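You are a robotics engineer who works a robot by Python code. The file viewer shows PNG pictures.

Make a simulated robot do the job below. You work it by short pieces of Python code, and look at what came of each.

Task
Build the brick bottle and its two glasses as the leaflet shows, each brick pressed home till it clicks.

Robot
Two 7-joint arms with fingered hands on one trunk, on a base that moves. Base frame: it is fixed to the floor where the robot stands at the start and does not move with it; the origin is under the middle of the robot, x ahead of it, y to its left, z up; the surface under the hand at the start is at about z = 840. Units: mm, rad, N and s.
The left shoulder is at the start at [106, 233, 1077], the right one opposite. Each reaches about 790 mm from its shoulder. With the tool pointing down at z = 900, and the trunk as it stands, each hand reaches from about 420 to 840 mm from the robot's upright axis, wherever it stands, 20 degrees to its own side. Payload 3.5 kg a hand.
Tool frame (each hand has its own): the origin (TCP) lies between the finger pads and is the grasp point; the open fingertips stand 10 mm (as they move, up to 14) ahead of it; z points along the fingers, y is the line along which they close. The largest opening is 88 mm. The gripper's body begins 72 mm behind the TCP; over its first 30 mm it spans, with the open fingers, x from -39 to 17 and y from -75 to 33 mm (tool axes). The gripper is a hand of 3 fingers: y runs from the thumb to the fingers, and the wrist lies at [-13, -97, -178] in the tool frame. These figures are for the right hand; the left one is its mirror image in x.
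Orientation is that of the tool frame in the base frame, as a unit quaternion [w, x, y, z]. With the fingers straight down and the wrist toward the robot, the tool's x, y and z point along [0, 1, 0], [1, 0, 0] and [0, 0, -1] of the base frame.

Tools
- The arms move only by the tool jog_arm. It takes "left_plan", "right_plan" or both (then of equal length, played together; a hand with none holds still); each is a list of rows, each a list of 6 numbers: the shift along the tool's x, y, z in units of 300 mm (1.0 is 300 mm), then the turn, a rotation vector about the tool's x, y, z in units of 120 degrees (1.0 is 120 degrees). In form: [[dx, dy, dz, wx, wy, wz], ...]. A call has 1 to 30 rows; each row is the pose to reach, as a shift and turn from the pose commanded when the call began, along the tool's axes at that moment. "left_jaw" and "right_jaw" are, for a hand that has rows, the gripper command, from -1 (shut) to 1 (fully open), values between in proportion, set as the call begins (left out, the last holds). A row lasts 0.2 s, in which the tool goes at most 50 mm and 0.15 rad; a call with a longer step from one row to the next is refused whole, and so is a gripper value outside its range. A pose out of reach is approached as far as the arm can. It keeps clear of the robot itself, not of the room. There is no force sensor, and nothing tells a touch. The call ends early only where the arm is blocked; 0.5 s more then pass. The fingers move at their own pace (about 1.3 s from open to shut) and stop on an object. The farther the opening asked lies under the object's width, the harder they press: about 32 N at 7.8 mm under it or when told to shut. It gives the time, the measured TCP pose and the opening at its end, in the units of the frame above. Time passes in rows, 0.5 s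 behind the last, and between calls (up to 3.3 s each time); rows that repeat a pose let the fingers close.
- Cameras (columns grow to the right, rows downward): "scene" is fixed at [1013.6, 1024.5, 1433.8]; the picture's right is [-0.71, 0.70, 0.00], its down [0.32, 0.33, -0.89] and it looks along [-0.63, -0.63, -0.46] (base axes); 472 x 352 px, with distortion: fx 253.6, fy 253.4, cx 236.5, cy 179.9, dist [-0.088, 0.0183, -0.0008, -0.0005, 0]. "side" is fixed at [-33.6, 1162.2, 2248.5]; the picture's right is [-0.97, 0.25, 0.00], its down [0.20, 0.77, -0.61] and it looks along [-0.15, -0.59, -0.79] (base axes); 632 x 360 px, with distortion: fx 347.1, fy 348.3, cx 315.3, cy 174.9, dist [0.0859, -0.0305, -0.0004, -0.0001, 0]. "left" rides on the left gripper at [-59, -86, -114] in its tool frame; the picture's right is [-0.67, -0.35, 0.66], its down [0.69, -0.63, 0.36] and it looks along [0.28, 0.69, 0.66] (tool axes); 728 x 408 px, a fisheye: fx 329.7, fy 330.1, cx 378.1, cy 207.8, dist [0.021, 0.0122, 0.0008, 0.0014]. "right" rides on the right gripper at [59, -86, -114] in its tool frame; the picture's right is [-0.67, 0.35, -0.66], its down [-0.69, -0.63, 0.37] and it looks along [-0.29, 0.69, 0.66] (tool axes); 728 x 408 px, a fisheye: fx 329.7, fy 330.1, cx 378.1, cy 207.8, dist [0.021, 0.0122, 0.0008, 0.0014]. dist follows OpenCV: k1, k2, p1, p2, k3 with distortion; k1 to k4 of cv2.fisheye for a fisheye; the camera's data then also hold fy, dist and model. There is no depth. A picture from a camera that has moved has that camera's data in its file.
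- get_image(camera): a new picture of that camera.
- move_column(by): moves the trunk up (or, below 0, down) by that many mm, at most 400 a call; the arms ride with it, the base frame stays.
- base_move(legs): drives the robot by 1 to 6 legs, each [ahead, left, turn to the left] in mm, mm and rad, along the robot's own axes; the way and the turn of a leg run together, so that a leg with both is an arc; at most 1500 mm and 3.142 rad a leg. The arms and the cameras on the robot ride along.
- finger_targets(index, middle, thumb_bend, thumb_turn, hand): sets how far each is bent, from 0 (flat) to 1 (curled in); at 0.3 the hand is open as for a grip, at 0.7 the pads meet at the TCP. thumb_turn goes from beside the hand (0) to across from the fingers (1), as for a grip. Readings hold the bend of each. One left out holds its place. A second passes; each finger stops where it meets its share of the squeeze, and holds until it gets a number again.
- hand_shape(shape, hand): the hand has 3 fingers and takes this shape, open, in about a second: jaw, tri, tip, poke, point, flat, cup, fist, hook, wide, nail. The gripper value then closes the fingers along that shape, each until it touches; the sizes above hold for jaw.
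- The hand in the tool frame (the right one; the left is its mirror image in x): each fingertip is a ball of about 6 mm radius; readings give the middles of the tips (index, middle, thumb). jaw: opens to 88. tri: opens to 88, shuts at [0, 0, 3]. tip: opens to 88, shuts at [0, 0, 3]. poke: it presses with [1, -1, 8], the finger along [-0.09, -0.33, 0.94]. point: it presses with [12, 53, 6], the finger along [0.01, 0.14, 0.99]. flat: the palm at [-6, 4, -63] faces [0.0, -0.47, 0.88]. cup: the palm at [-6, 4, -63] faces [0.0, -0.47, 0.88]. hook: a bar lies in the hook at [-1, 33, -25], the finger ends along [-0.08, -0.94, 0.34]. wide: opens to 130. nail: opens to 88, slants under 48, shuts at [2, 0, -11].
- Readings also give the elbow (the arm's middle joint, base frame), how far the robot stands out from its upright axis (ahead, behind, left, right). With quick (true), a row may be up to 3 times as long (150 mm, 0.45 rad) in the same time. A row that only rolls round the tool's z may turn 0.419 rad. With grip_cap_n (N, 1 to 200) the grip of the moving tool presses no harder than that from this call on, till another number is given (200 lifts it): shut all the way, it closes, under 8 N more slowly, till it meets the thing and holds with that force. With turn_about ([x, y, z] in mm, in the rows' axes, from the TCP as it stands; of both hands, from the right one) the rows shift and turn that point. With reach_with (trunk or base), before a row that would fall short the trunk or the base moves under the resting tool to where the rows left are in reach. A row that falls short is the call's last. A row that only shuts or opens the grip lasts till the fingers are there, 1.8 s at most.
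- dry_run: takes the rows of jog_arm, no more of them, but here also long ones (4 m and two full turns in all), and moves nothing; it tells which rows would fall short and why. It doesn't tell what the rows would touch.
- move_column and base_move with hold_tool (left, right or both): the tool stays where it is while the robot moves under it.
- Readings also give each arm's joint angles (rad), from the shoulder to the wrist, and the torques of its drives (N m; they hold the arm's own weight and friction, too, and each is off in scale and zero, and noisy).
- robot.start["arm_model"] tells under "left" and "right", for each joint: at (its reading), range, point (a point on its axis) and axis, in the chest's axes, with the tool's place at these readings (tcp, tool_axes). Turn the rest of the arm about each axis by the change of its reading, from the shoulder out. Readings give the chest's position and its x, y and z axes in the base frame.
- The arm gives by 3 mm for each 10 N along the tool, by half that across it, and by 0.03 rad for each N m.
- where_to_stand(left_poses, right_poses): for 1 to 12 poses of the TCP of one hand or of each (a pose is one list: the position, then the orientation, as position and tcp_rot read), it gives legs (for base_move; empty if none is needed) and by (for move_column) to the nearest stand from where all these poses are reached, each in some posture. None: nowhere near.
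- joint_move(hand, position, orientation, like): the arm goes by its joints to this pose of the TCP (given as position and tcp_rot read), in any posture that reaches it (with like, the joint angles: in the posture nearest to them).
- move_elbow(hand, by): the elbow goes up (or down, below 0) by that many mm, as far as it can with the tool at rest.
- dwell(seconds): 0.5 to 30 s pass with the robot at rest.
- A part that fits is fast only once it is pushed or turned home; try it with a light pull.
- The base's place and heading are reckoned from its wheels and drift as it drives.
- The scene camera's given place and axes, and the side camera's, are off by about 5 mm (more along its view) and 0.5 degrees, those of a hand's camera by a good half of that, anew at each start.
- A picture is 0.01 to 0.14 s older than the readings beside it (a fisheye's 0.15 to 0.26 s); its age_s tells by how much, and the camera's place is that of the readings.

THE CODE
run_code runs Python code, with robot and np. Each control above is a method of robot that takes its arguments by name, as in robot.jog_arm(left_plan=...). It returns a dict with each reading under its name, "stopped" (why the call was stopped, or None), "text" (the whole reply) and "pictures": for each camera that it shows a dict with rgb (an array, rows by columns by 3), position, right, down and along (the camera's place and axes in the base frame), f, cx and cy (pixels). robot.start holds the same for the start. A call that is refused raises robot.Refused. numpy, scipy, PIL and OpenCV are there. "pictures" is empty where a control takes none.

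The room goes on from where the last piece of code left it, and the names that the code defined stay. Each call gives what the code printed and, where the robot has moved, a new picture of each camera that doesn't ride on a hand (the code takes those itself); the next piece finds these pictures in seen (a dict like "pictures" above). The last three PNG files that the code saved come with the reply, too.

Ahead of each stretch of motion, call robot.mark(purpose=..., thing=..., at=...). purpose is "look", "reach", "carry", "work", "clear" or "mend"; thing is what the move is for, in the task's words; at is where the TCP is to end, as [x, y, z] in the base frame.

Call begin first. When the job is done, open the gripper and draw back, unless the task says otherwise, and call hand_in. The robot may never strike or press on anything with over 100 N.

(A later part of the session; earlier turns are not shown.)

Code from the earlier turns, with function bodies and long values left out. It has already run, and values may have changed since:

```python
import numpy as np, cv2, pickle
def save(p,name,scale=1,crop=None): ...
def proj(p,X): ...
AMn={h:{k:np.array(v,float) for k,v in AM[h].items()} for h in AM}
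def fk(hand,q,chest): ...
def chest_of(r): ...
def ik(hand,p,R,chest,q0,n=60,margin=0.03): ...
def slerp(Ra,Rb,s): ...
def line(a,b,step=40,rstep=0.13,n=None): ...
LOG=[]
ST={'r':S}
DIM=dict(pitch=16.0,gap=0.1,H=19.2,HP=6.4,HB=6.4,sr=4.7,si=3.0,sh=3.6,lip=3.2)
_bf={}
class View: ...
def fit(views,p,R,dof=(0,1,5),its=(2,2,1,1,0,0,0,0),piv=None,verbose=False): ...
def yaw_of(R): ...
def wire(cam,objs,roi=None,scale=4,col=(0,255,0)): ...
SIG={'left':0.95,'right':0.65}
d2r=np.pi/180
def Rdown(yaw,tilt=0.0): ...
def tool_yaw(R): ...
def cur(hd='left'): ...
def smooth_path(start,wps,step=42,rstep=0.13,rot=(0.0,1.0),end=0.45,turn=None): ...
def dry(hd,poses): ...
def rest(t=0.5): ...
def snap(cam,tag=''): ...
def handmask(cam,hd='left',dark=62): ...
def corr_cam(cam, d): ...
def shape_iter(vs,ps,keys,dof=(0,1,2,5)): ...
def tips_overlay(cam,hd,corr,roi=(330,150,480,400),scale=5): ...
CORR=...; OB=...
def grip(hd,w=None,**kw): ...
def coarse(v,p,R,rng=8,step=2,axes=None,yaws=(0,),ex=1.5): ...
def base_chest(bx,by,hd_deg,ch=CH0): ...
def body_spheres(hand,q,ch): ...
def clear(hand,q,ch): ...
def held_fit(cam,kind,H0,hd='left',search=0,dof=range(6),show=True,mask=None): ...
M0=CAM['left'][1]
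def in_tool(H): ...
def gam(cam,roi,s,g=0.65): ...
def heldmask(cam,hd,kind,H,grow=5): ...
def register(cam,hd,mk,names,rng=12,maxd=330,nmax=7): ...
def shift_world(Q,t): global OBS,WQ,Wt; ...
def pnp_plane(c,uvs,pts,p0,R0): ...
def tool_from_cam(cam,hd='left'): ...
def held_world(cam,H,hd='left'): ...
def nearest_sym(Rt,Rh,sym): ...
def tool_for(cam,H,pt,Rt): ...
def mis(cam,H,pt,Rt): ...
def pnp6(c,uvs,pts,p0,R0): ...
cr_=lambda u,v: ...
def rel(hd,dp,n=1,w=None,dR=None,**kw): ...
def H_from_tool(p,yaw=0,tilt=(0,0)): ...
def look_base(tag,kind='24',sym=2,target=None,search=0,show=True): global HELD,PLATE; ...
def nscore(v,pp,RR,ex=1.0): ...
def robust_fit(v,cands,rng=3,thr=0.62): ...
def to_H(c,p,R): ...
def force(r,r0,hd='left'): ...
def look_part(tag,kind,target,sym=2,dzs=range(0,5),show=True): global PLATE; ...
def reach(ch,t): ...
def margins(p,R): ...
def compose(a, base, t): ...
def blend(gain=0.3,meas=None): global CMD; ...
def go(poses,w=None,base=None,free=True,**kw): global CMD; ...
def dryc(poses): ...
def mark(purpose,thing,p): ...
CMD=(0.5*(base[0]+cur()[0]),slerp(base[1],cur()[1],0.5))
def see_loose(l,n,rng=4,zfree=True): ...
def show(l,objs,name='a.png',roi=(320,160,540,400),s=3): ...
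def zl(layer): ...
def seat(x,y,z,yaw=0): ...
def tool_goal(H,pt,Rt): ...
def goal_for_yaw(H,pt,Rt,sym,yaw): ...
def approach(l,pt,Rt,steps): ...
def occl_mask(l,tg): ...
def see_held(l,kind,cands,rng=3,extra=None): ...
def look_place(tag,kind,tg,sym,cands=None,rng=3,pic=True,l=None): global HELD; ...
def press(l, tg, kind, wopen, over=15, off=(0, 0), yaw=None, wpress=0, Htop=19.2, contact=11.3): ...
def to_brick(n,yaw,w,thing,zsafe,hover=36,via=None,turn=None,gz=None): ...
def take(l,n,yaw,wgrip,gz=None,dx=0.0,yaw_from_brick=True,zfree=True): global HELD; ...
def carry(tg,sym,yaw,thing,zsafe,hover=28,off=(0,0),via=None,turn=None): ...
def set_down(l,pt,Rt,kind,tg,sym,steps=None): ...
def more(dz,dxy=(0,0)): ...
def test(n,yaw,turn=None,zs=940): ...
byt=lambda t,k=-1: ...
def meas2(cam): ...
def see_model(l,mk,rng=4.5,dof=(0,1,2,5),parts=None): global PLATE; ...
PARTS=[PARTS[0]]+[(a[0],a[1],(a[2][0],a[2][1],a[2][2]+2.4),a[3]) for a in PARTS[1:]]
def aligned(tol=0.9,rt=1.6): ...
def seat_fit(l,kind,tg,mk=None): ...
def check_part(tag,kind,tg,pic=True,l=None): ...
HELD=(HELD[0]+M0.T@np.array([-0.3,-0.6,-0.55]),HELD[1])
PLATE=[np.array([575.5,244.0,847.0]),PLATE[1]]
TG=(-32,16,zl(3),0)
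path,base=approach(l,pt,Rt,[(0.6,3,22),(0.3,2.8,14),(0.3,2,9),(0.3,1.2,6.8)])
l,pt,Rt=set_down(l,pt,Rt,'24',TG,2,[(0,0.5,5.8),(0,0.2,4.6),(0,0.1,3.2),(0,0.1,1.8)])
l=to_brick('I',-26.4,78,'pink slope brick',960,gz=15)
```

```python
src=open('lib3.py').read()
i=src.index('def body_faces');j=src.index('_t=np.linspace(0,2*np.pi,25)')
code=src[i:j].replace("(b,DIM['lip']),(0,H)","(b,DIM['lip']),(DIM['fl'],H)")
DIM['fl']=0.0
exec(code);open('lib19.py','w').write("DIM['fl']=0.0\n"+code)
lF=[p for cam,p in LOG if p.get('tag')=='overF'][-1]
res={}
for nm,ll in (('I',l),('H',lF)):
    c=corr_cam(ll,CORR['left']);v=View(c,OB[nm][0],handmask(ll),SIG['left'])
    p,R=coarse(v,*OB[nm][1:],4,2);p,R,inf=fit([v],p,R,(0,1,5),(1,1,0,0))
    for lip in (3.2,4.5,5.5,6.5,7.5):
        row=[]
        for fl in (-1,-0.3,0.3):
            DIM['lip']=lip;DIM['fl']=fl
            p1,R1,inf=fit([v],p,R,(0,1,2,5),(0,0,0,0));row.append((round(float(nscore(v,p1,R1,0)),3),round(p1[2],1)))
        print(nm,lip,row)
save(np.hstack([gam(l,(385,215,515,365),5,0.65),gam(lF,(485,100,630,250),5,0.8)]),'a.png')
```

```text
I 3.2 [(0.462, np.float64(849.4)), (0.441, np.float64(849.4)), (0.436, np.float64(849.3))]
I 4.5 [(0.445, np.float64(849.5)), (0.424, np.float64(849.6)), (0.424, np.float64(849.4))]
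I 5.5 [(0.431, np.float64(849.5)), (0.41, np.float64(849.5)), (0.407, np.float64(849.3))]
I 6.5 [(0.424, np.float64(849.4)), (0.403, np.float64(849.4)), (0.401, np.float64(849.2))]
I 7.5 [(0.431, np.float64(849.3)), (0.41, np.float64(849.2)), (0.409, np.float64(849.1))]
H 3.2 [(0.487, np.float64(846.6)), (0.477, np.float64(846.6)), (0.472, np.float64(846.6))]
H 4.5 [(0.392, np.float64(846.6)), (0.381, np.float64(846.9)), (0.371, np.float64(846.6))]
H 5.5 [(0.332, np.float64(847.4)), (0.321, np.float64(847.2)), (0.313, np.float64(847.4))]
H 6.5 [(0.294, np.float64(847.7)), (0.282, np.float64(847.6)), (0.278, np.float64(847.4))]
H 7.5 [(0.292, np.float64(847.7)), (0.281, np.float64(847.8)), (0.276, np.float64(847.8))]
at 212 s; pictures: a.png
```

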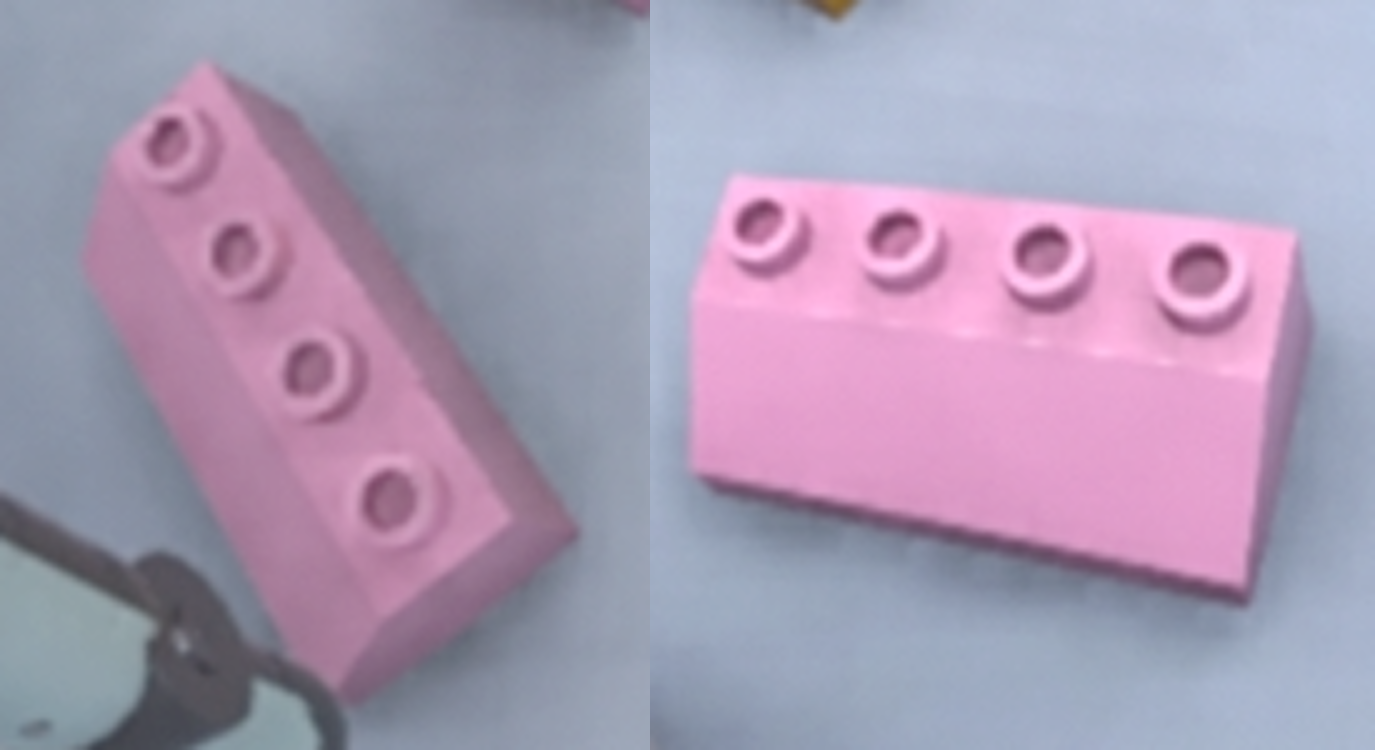

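```python
code=code.replace("(0,.707,.707)","(0,.61,.79)");DIM['lip']=6.7;DIM['fl']=0.0;_bf.clear();exec(code);open('lib19.py','w').write("DIM['fl']=0.0;DIM['lip']=6.7\n"+code)
for n in 'IJMU': see_loose(l,n)
```

```text
I seen at [695.59  48.23 849.44] -26.0 diff [-1.46 -2.41  2.16] score 0.4
J seen at [692.39 -21.17 849.11] -7.7 diff [-1.09 -2.49  1.82] score 0.32
M seen at [619.87  16.11 848.02] 3.7 diff [-0.93 -2.49  0.74] score 0.52
U seen at [765.74  -7.75 848.23] 22.7 diff [-0.39 -2.92  0.95] score 0.32
at 212 s; pictures: none, as the robot has not moved
```

```python
l=take(l,'I',-26.4,57,gz=14.8,dx=4.0)
TG=(-48,0,zl(4),90)
a=in_tool(HELD)
if np.abs(a[1]).max()<5 and abs(a[0][0]-5)<4:
    if carry(TG,1,-77,'pink slope brick',975,hover=12):
        l,pt,Rt=look_place('hov','sl',TG,1)
```

```text
I seen at [695.59  48.23 849.44] -26.0 diff [-1.46 -2.41  2.16] score 0.4
t213.6 stop=None pos[691.7  43.5 863.6] err[-2.28  0.39 -0.64] yaw-25.83 tilt[ 0.06 -0.1 ] open78.8 J[ 0.72  0.39 -0.39  1.47  0.84 -1.5   0.77] el[398.6, 283.1, 975.3]
t 215.0 open 63.7 tips [[-3.8, 35.1, 3.8], [9.8, 35.3, 3.5], [-0.1, -35.0, 2.8]] bend [0.43, 0.44, 0.42, 0.99] pos [691.8, 43.6, 863.6] None
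held [ 6.01 -0.83 15.19] tilt [-0.5   0.77] yaw 89.3 score 0.52 open 62.7
10 every row is in reach goal [619.51 254.57 957.3 ] -78.1 [-0.33 -0.86]
t218.7 stop=None pos[618.2 253.5 957.5] err[-1.31 -1.07  0.2 ] yaw-78.18 tilt[-0.17 -0.59] open61.1 J[ 0.48  0.85  0.07  1.66  2.06 -1.98 -0.16] el[358.3, 437.1, 1023.9]
model [576.38 245.42 847.09] -167.41 tilt [0. 0.] moved [-1.9  -0.54  0.49] score 0.57
held [ 7.02  0.99 16.9 ] tilt [-0.03  0.14] yaw 90.6 score 0.49 open 61.1
MIS (plate axes) [-1.07  2.06 11.09] rot [ 0.53 -0.16 -1.23]
at 219 s; pictures: scene, side, b.png, a.png
```

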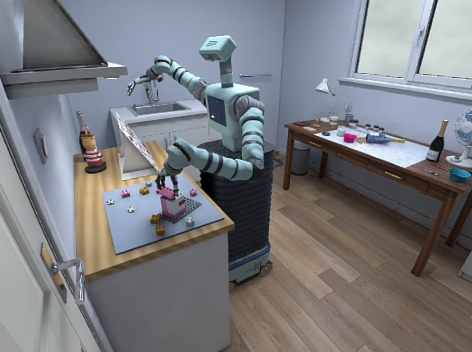

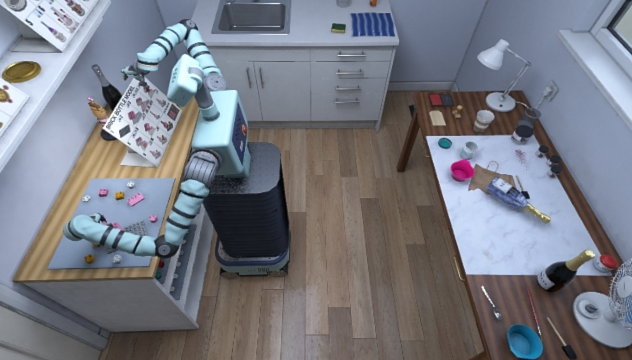

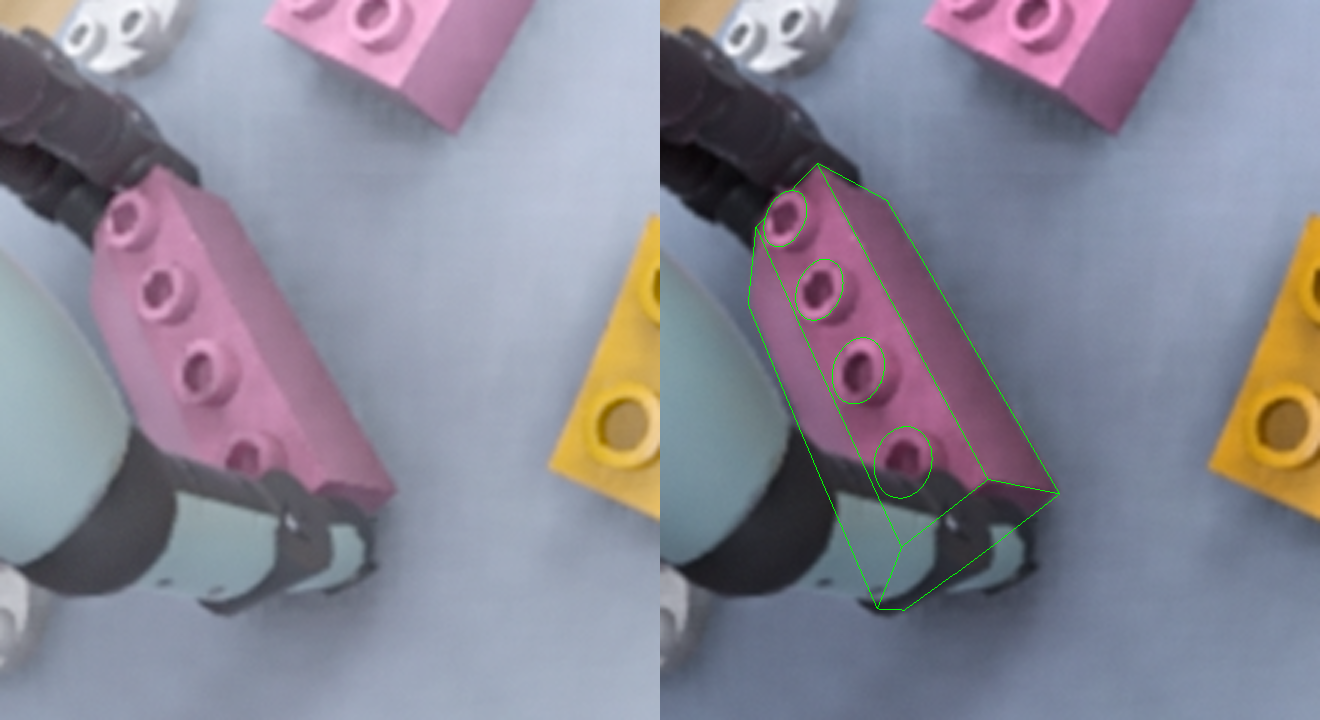

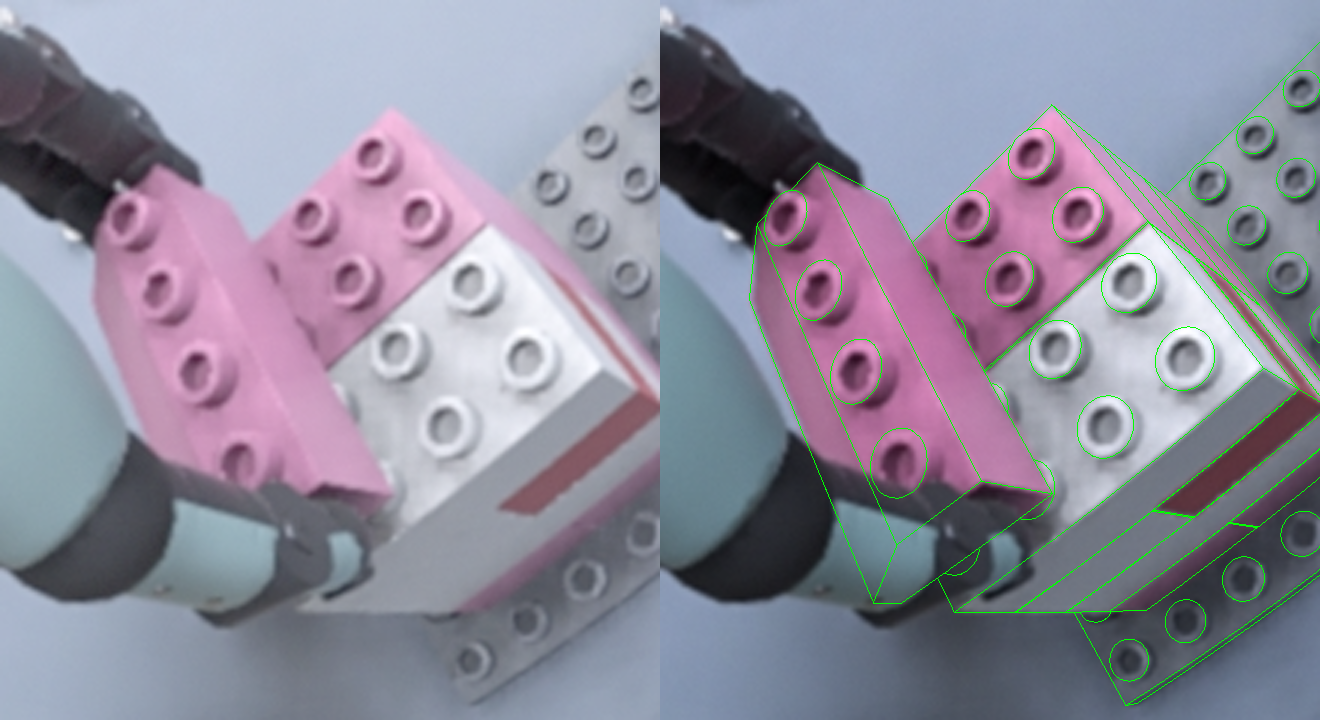

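```python
HELD=(HELD[0]+M0.T@np.array([-0.5,-0.9,-0.85]),HELD[1]);print(in_tool(HELD))
l,pt,Rt=set_down(l,pt,Rt,'sl',TG,1,[(0,0,9),(0,0,6),(0,0,3.7),(0,0,1.8)])
```

```text
(array([ 6.52,  0.09, 16.05]), array([-0.03,  0.14]), 90.5573408510309)
t220.4 stop=None pos[617.3 254.3 948.4] err[ 0.44 -0.22  0.01] yaw-77.14 tilt[-0.26 -0.72] open61.1 J[ 0.47  0.84  0.07  1.65  2.03 -1.96 -0.18] el[352.5, 437.5, 1019.6]
F [-1.04 -0.54  4.05]
model [576.56 244.72 847.11] -167.02 tilt [0. 0.] moved [ 0.17 -0.7   0.02] score 0.54
held [ 6.41 -0.35 15.12] tilt [-1.32  0.56] yaw 90.2 score 0.49 open 60.8
MIS (plate axes) [-0.2   0.42  2.86] rot [-0.17  1.01 -0.18]
at 221 s; pictures: scene, side, a.png
```

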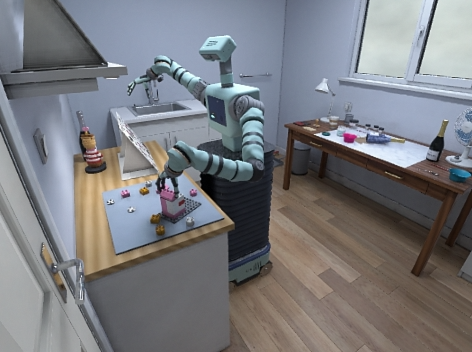

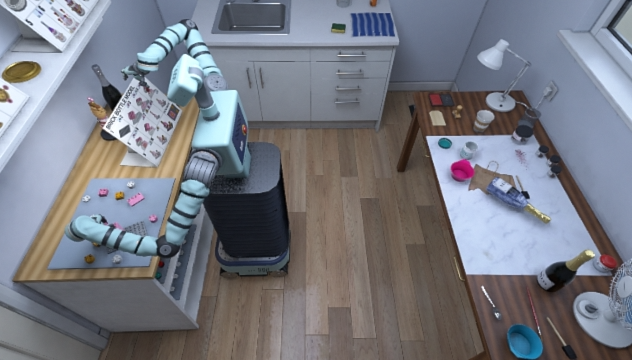

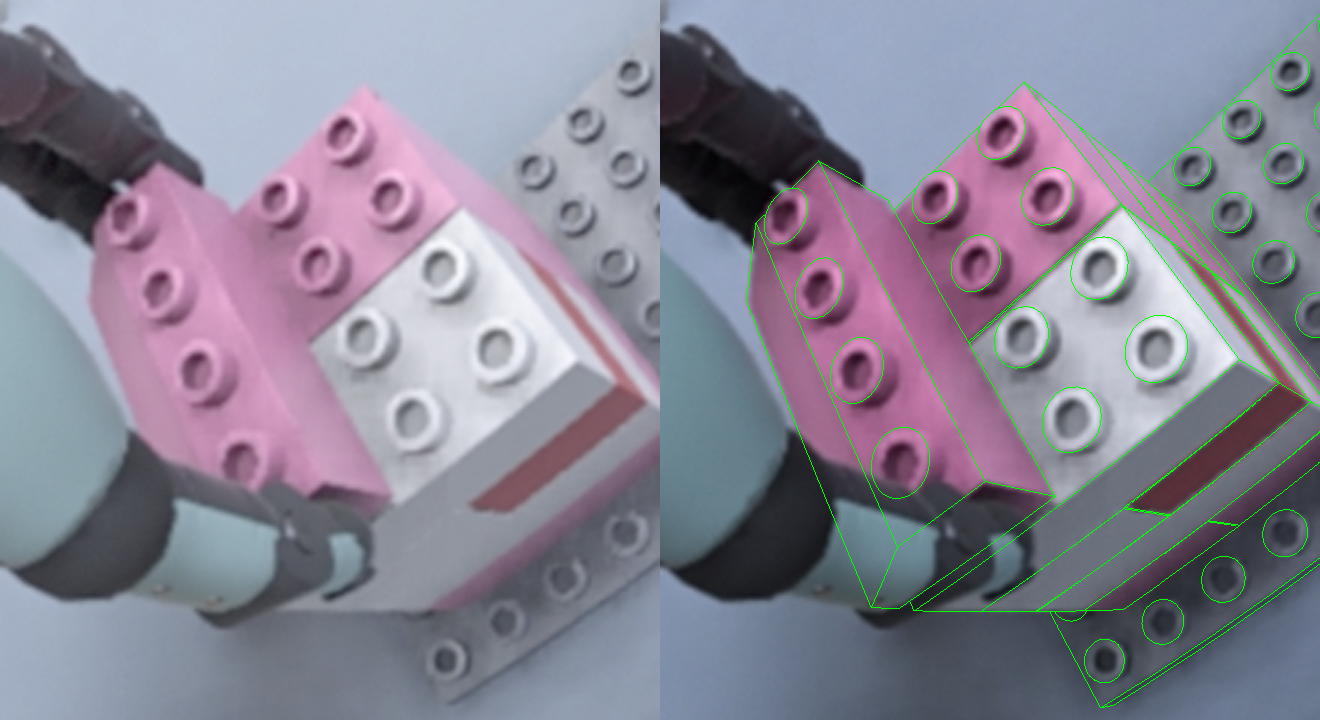

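```python
print(AMn['left']['range'])
r=ST['r'];ch=chest_of(r);q0=np.array(r['left_joint angles'])
pt,Rt=seat(*TG);c=seat(-42,0,zl(4))[0]
for yaw in (13,-167):
    up=(np.array([c[0],c[1],pt[2]+46]),Rdown(yaw*d2r))
    path=smooth_path((up[0],CMD[1]),[up])
    print(yaw,len(path),dryc(path+[(up[0]-[0,0,30],up[1])]))
    q=q0
    for p_,R_ in path: q,e1,e2=ik('left',p_,R_,ch,q)
    print(q,e1,e2,fk('left',q,ch)[2][3:5])
```

```text
[[-1.15  2.97]
 [-0.4   2.57]
 [-2.57  2.57]
 [ 0.03  2.51]
 [-2.86  2.86]
 [-2.86  2.86]
 [-3.    3.  ]]
13 13 every row is in reach
[ 0.48  0.88 -0.15  2.1   1.3  -2.23  1.76] 0.007211002137488089 2.9427456926385124e-05 [[ 354.1   438.48 1022.34]
 [ 424.27  382.96 1057.09]]
-167 13 left hand would fall short: row 10, 11, 12, 13, 14 (row 10: joint 5 at its end (1 is at the shoulder); short by 1.0 mm and 0.052 rad; another posture of the arm reaches the last pose; with reach_with the robot looks for a place from which the rows are in reach)
[ 1.24  1.09 -1.14  1.21  2.83 -2.37 -1.37] 13.09533619093609 0.08864206354944351 [[ 452.17  400.63 1178.3 ]
 [ 543.42  372.5  1168.55]]
at 221 s; pictures: scene, side
```

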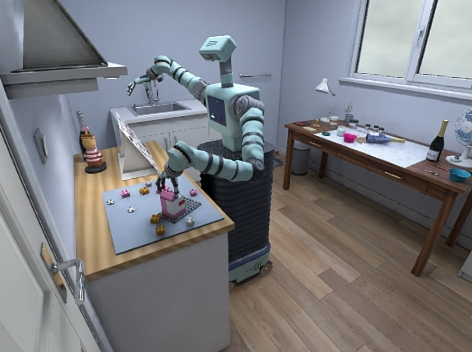

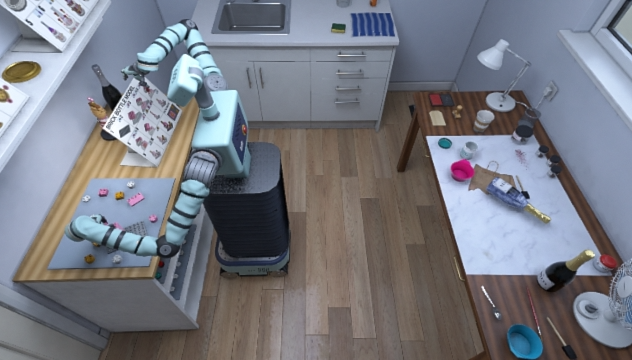

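```python
code='''
def over_studs(l,tg,spot,yaw,tool_pt,wopen=74,wpress=6,Htop=19.2):
    # release, rise, bring tool_pt (tool axes) over the plate spot with the fingers at wpress
    pt,Rt=seat(*tg);base=tool_from_cam(l);base=(base[0]+[0,0,ST.get('sag',0)],base[1]);Rv=Rdown(yaw*d2r)
    c=seat(spot[0],spot[1],tg[2])[0]-Rv@np.array([*tool_pt,0]);zc=pt[2]+3+Htop+13
    mid=(np.array([*(0.5*(base[0]+c))[:2],zc+7]),slerp(base[1],Rdown(tool_yaw(base[1])*d2r),1.0))
    rise=[(base[0]+[0,0,1.5],base[1]),(base[0]+[0,0,10],base[1]),(np.array([*base[0][:2],zc+1]),mid[1]),mid]
    go(rise,w=wopen,base=base,free=False)
    up=(np.array([c[0],c[1],zc+6]),Rv)
    go(line(mid,up,n=4),w=wpress,base=mid,free=False);ST['r0']=rest()
    return snap('left','overstuds')
def tips_on_plate(l):
    p,R=tool_from_cam(l);T=np.array(l['read']['left_fingertips'])
    return (p+T@R.T-PLATE[0])@PLATE[1]
def push(l,tg,spot,tool_pt,over,Htop=19.2,contact=13):
    pt,Rt=seat(*tg);base=tool_from_cam(l);Rv=Rdown(tool_yaw(base[1])*d2r)
    c=seat(spot[0],spot[1],tg[2])[0]-Rv@np.array([*tool_pt,0]);zc=pt[2]+3+Htop+contact
    rows=[(np.array([c[0],c[1],z]),Rv) for z in (zc+3,zc-1,zc-over*0.45,zc-over*0.8,zc-over,zc-over)]
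    r=go(rows,base=base,free=False);print('F',force(r,ST['r0']),'tips',r['left_fingertips']);return r
'''
exec(code);open('lib20.py','w').write(code)
mark('work','pink slope brick',seat(-41.5,0,zl(5)+13)[0])
l=over_studs(l,TG,(-41.5,0),yaw_of(PLATE[1])+90+16.5,(-2.45,-0.3))
l=check_part('x','sl',TG,l=l);print(tips_on_plate(l),l['read']['left_fingertips'])
```

```text
t222.1 stop=None pos[618.  255.8 970.1] err[-0.39  1.57 -2.66] yaw-76.91 tilt[0.09 0.24] open74.6 J[ 0.5   0.89  0.05  1.68  2.08 -1.97 -0.12] el[358.4, 444.1, 1033.8]
t223.4 stop=None pos[620.6 255.6 970.9] err[ 1.33  0.61 -0.86] yaw-60.71 tilt[-0.22 -0.06] open9.1 J[ 0.43  0.87  0.09  1.79  1.87 -1.86  0.11] el[347.6, 449.3, 1021.1]
model [578.26 246.25 846.56] -167.28 tilt [0. 0.] moved [ 1.7   1.53 -0.55] score 0.64
SEAT z 2.92 with tilt 3.09 [-0.74  1.09] scores [1.04, 1.02, 0.99, 0.9, 0.84, 0.91]
[[-36.8    5.8  121.41]
 [-53.12   2.1  122.45]
 [-43.34  -1.35 124.39]] [[-7.9, 3.3, 1.9], [8.8, 4.4, 0.8], [0.4, -1.7, -1.1]]
at 224 s; pictures: scene, side, a.png
```

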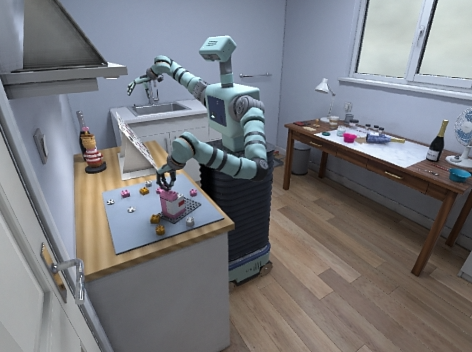

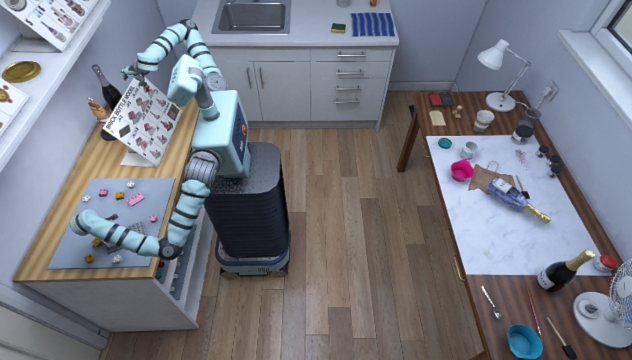

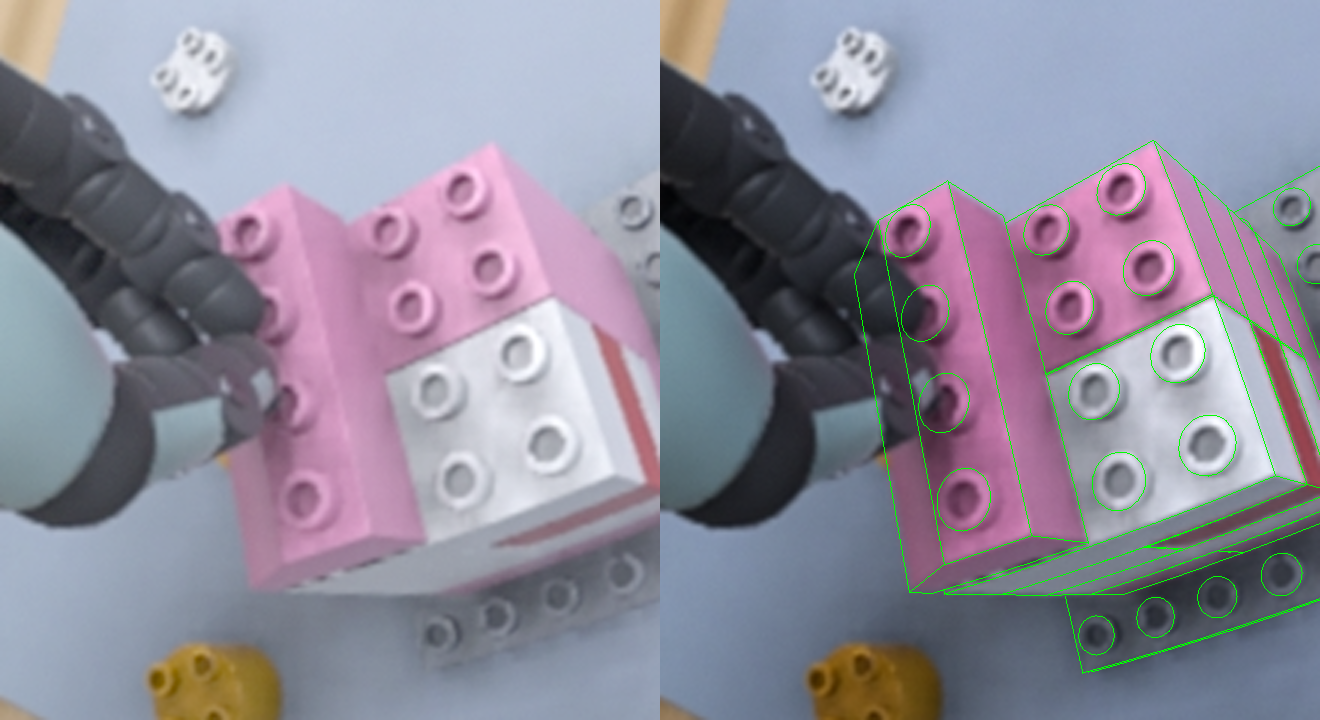

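```python
r=grip('left',w=12.5);ST['r0']=r=rest();l=snap('left','overstuds2')
l=check_part('x','sl',TG,l=l);print(tips_on_plate(l),l['read']['left_fingertips'])
```

```text
t 224.5 open 13.6 tips [[-4.7, 11.8, 3.1], [9.1, 11.5, 3.1], [1.0, -13.4, 1.8]] bend [0.65, 0.64, 0.64, 1.0] pos [620.7, 255.5, 970.9] None
model [578.25 246.25 846.52] -167.27 tilt [0. 0.] moved [-0.01  0.   -0.04] score 0.64
SEAT z 2.82 with tilt 3.12 [-0.66  1.11] scores [1.05, 1.05, 1.02, 0.92, 0.86, 0.92]
[[-42.27  13.06 120.12]
 [-55.42   8.84 120.07]
 [-40.56 -12.72 121.44]] [[-4.7, 11.8, 3.1], [9.1, 11.5, 3.1], [1.0, -13.4, 1.8]]
at 225 s; pictures: scene, side, a.png
```

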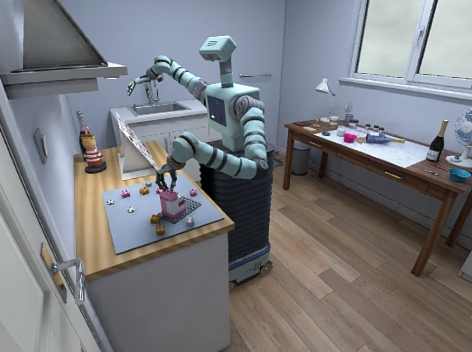

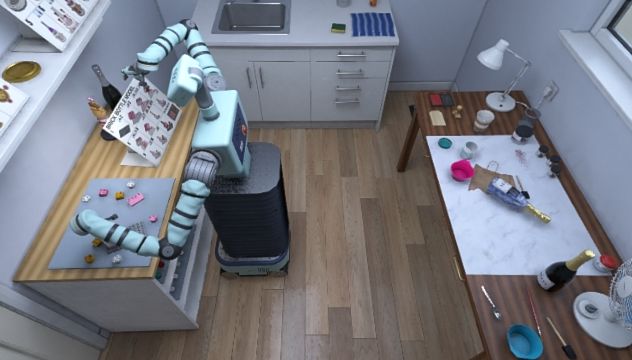

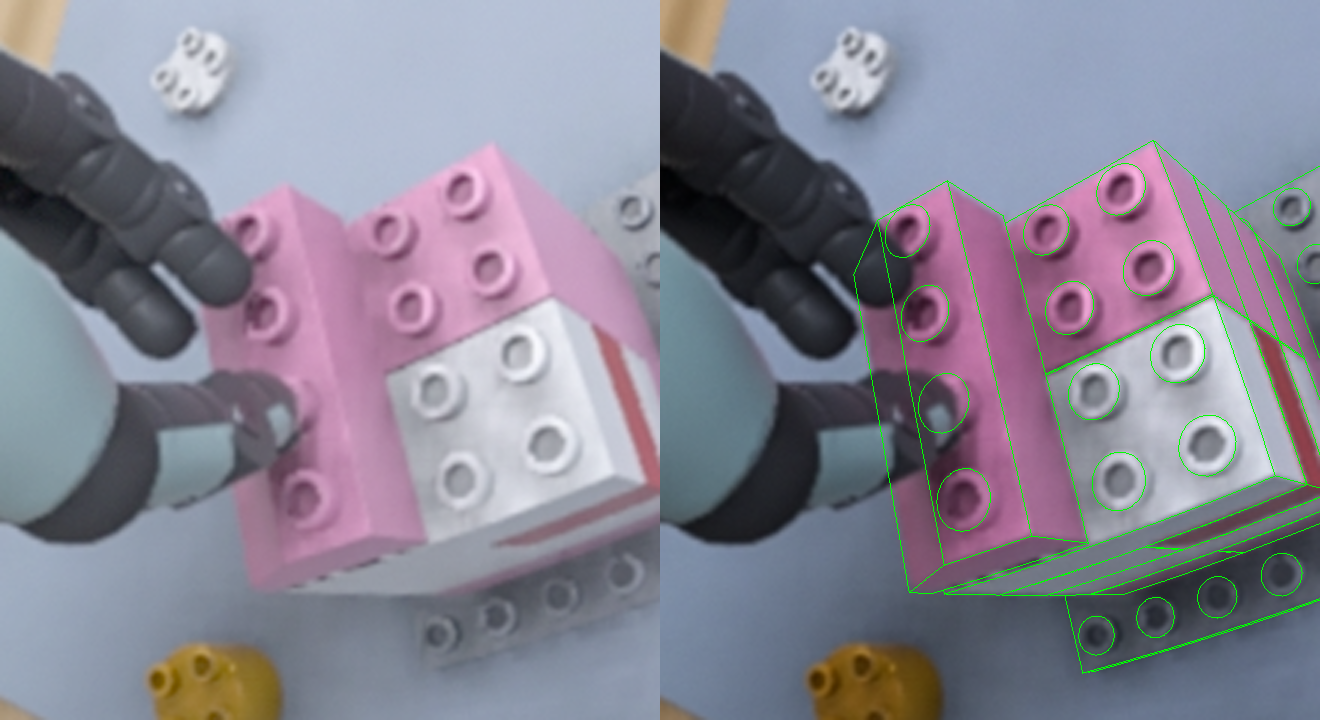

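```python
def show_tips(l,name='b.png',roi=(350,220,450,330),s=8):
    c=corr_cam(l,CORR['left']);p,R=tool_from_cam(l);T=p+np.array(l['read']['left_fingertips'])@R.T
    im=np.ascontiguousarray(gam(l,roi,s,0.55))
    for t in T:
        uv=proj(c,t);rr=6*330/np.linalg.norm(t-c['position'])
        cv2.circle(im,tuple(np.round((uv-roi[:2]+0.5)*s-0.5).astype(int).tolist()),int(rr*s),(0,255,0),1)
    save(im,name)
show_tips(l)
```

```text
at 225 s; pictures: b.png
```

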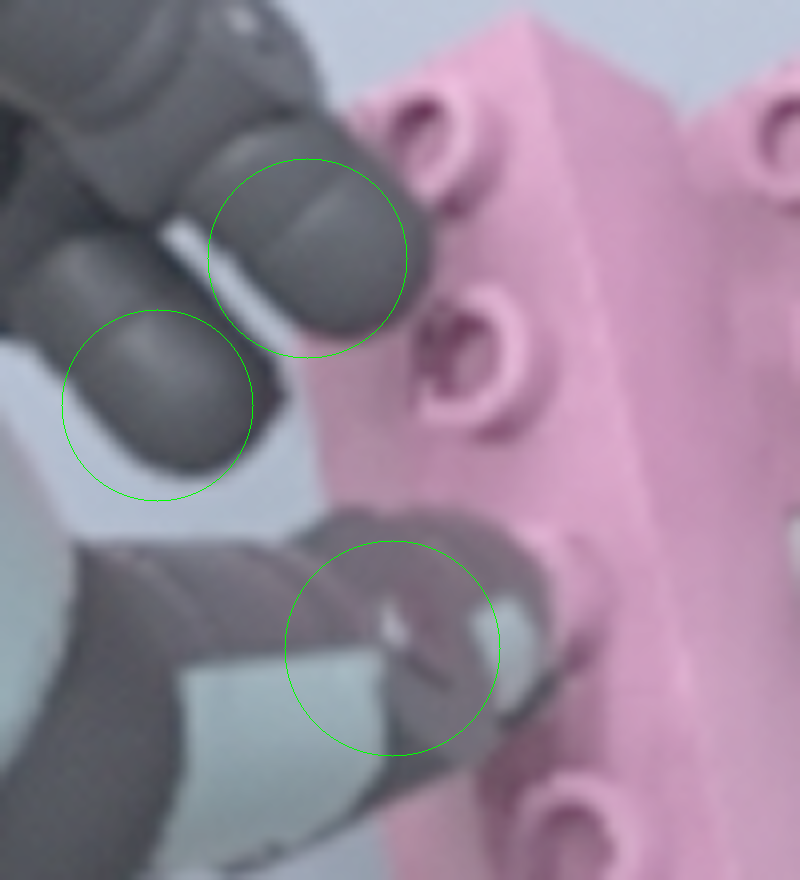

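```python
code=code.replace("def push(l,tg,spot,tool_pt,over,Htop=19.2,contact=13):","def push(l,tg,spot,tool_pt,over,Htop=19.2,contact=13,w=None):").replace("r=go(rows,base=base,free=False)","r=go(rows,w=w,base=base,free=False)")
exec(code);open('lib20.py','w').write(code)
push(l,TG,(-41.5,0),(-4.3,-0.5),17,w=9.2)
l=check_part('pressed','sl',TG);print(tips_on_plate(l));show_tips(l)
```

```text
t226.6 stop=None pos[621.6 254.6 964. ] err[-1.12 -2.46 15.83] yaw-60.21 tilt[ 0.84 -0.49] open7.0 J[ 0.42  0.84  0.11  1.77  1.83 -1.84  0.07] el[344.5, 443.8, 1011.2]
F [ 2.61 -5.09 31.96] tips [[-5.7, 2.7, 1.6], [9.2, 10.5, 2.9], [0.4, -6.3, 0.6]]
model [577.7  246.33 847.43] -167.2 tilt [0. 0.] moved [-0.55  0.08  0.91] score 0.64
SEAT z -1.26 with tilt 0.95 [-0.47  5.9 ] scores [0.96, 0.98, 1.0, 1.0, 0.99, 0.98]
[[-39.85   7.41 113.94]
 [-56.4   10.53 112.86]
 [-43.04  -2.99 114.86]]
at 227 s; pictures: scene, side, a.png, b.png
```

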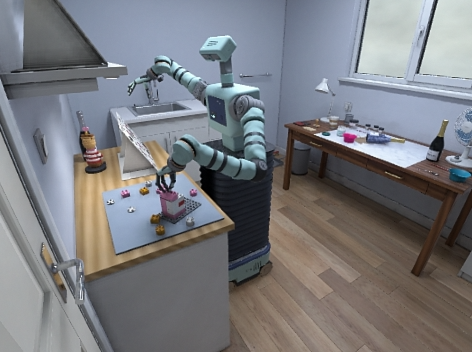

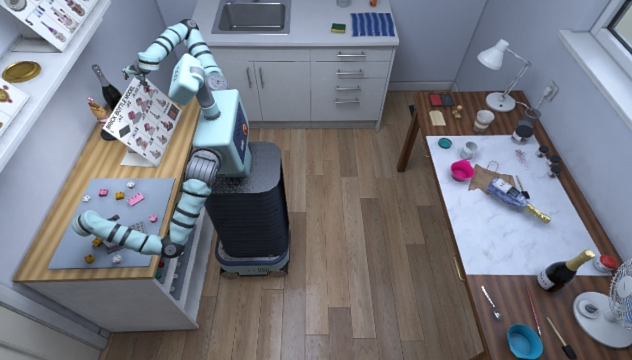

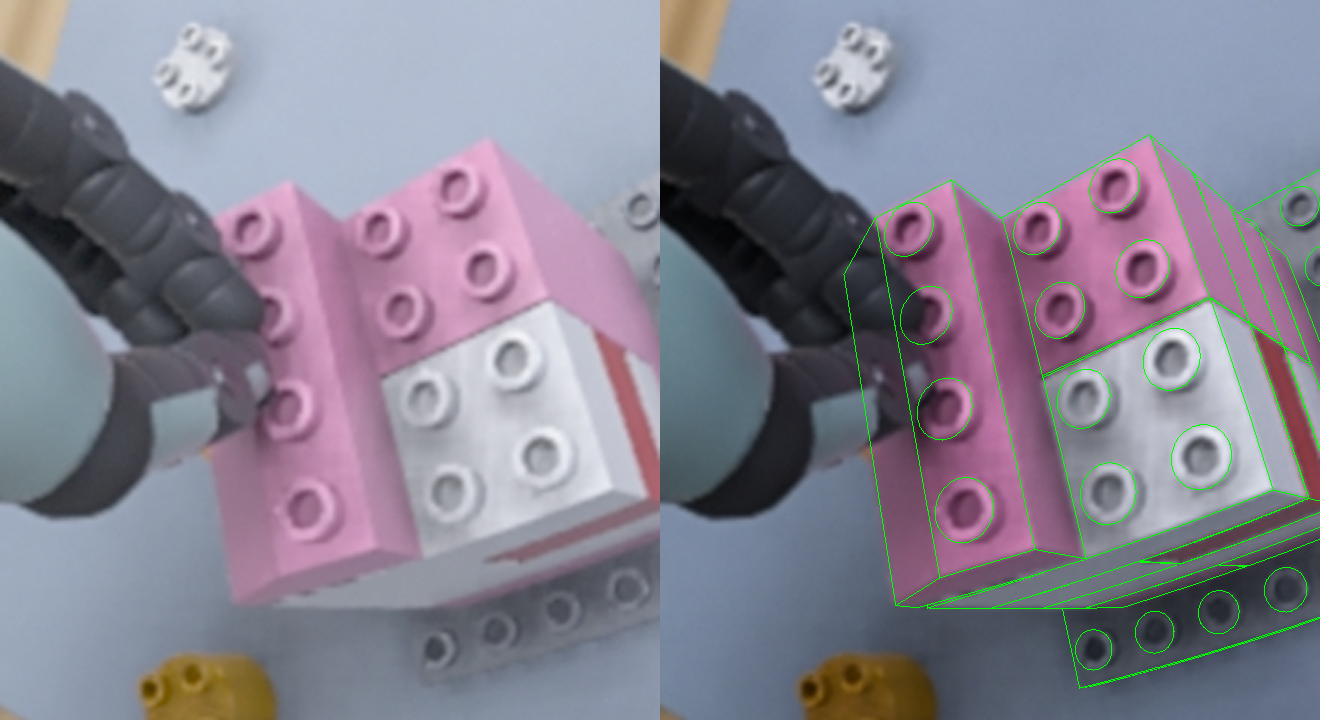

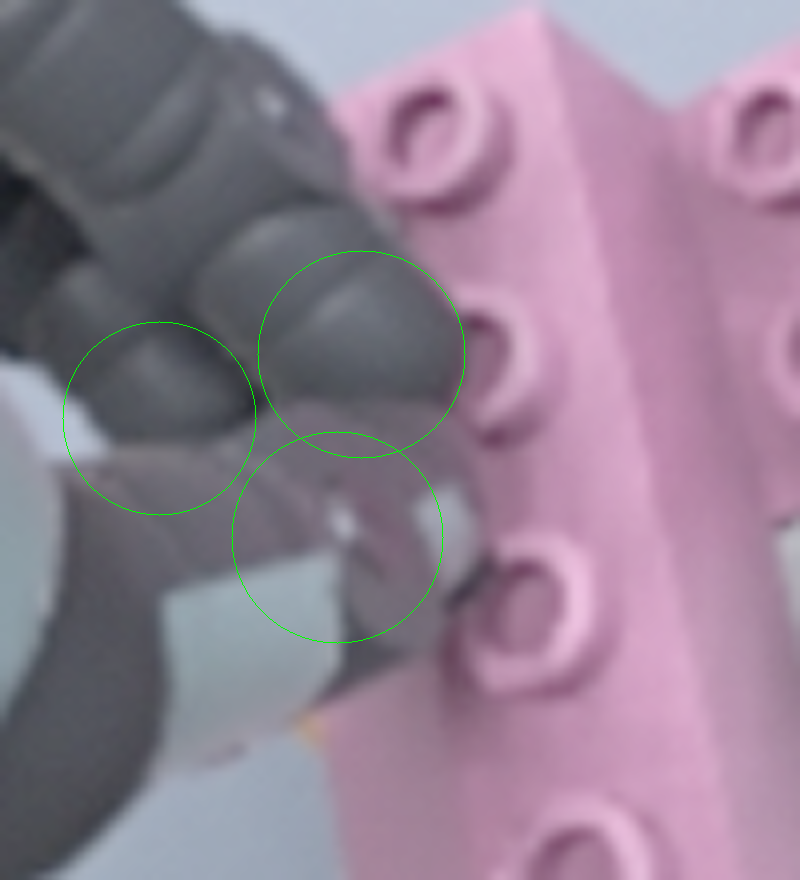

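```python
mark('mend','pink slope brick',seat(-51,0,zl(5)+10)[0])
p1,R1=cur();up=(np.array([CMD[0][0],CMD[0][1],p1[2]+4]),CMD[1]);sh=(up[0]+PLATE[1]@np.array([-8,-0.5,0]),up[1])
go(line(CMD,up,n=2)+line(up,sh,n=1),free=False);ST['r0']=rest()
l=check_part('eased','sl',TG);print(tips_on_plate(l),l['read']['left_fingertips']);save(gam(l,(370,300,490,390),9,0.6),'b.png')
```

```text
t227.7 stop=None pos[628.1 259.3 968.9] err[-1.73 -1.06  0.9 ] yaw-60.34 tilt[0.33 0.09] open9.8 J[ 0.45  0.86  0.1   1.76  1.85 -1.85  0.08] el[347.6, 443.2, 1020.3]
model [578.44 251.21 847.82] -168.0 tilt [0. 0.] moved [0.74 4.88 0.39] score 0.64
SEAT z -1.73 with tilt 1.25 [-0.77  6.4 ] scores [0.95, 0.98, 1.0, 1.01, 0.99, 0.98]
[[-51.12  15.24 117.67]
 [-64.55  10.29 118.03]
 [-50.12  -7.45 119.06]] [[-5.1, 11.1, 3.2], [9.2, 10.5, 2.9], [0.9, -10.8, 1.8]]
at 228 s; pictures: scene, side, a.png, b.png
```

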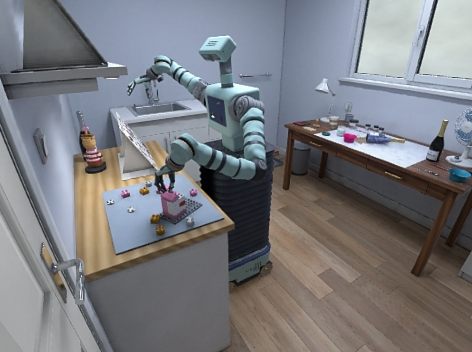

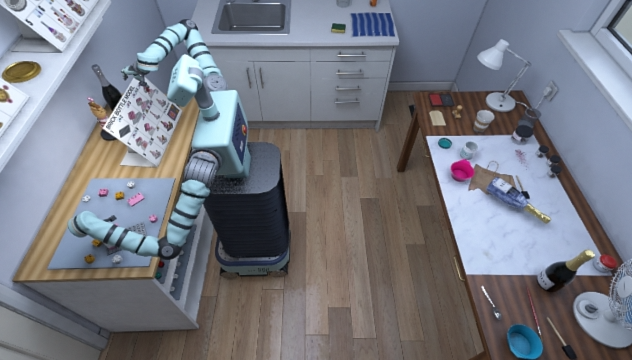

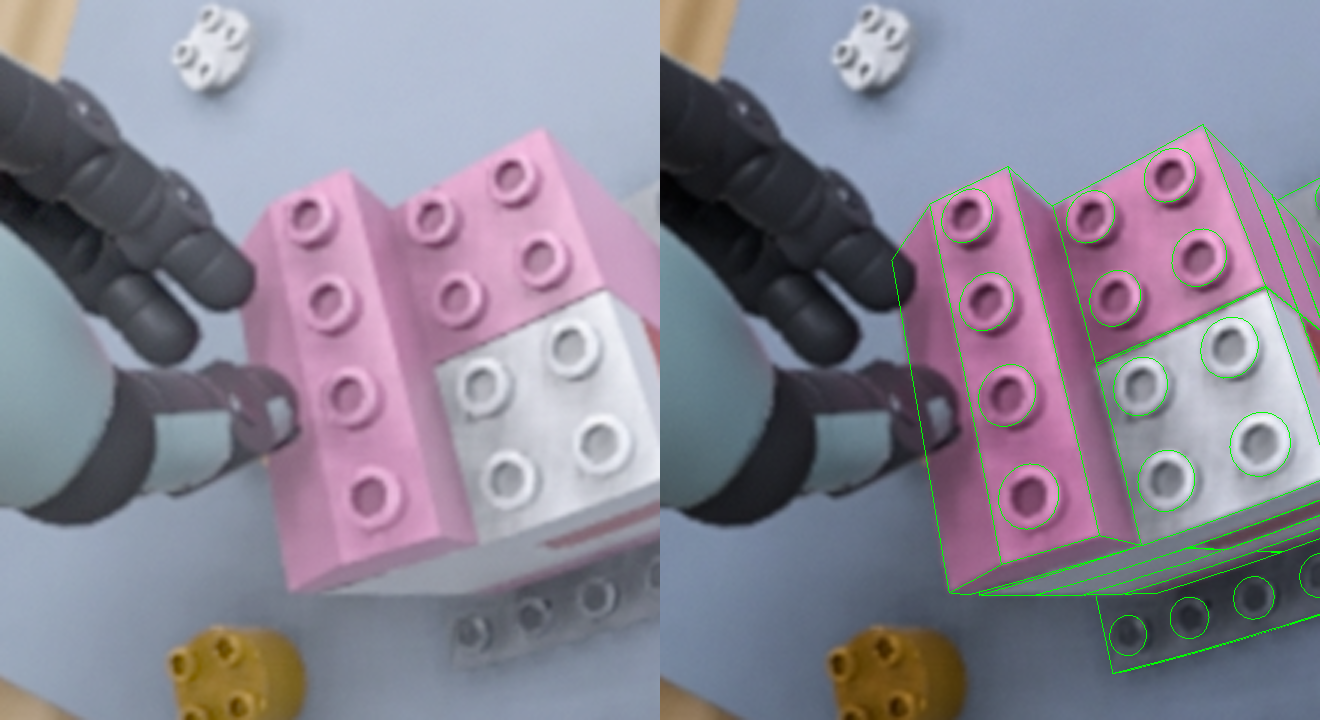

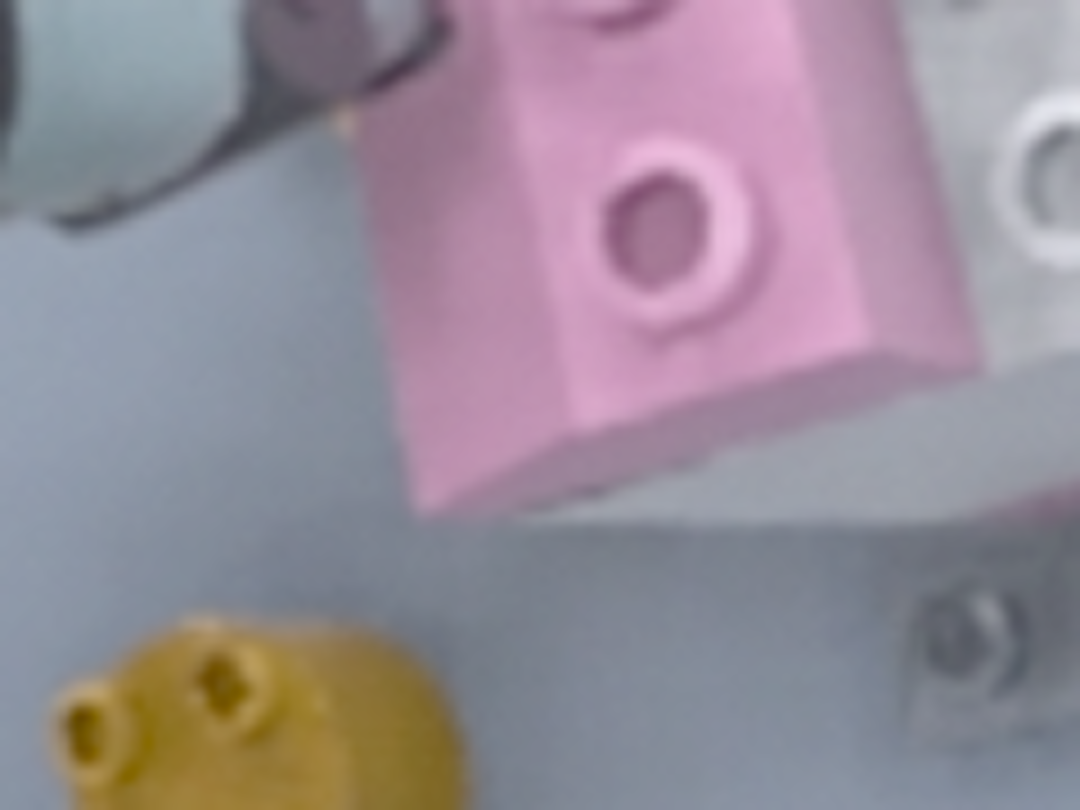

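```python
print(margins(*PLATE))
mark('work','pink slope brick',seat(-57.5,0,zl(4)+22)[0])
push(l,TG,(-57.0,0),(-3.8,-0.5),12,contact=2.1)
l=check_part('pressed2','sl',TG);print(tips_on_plate(l));save(gam(l,(370,300,490,390),9,0.6),'b.png')
```

```text
{'N': 3.8, 'Q': 25.0, 'S': 29.3}
t229.7 stop=None pos[637.1 265.5 943.4] err[-0.64  0.98 -0.17] yaw-60.34 tilt[0.08 0.14] open9.0 J[ 0.43  0.82  0.1   1.69  1.8  -1.83 -0.01] el[345.8, 434.9, 1013.6]
F [ 0.16 -0.35 -0.51] tips [[-5.1, 11.2, 2.7], [9.2, 10.5, 2.9], [0.6, -10.3, 3.6]]
model [580.11 251.61 848.01] -167.41 tilt [0. 0.] moved [1.67 0.4  0.19] score 0.91
SEAT z 0.42 with tilt 0.64 [-0.    0.03] scores [1.06, 1.04, 1.05, 1.08, 1.11, 1.13]
[[-57.7   11.74  93.55]
 [-71.16   6.85  93.41]
 [-56.8  -10.48  92.66]]
at 230 s; pictures: scene, side, a.png, b.png
```

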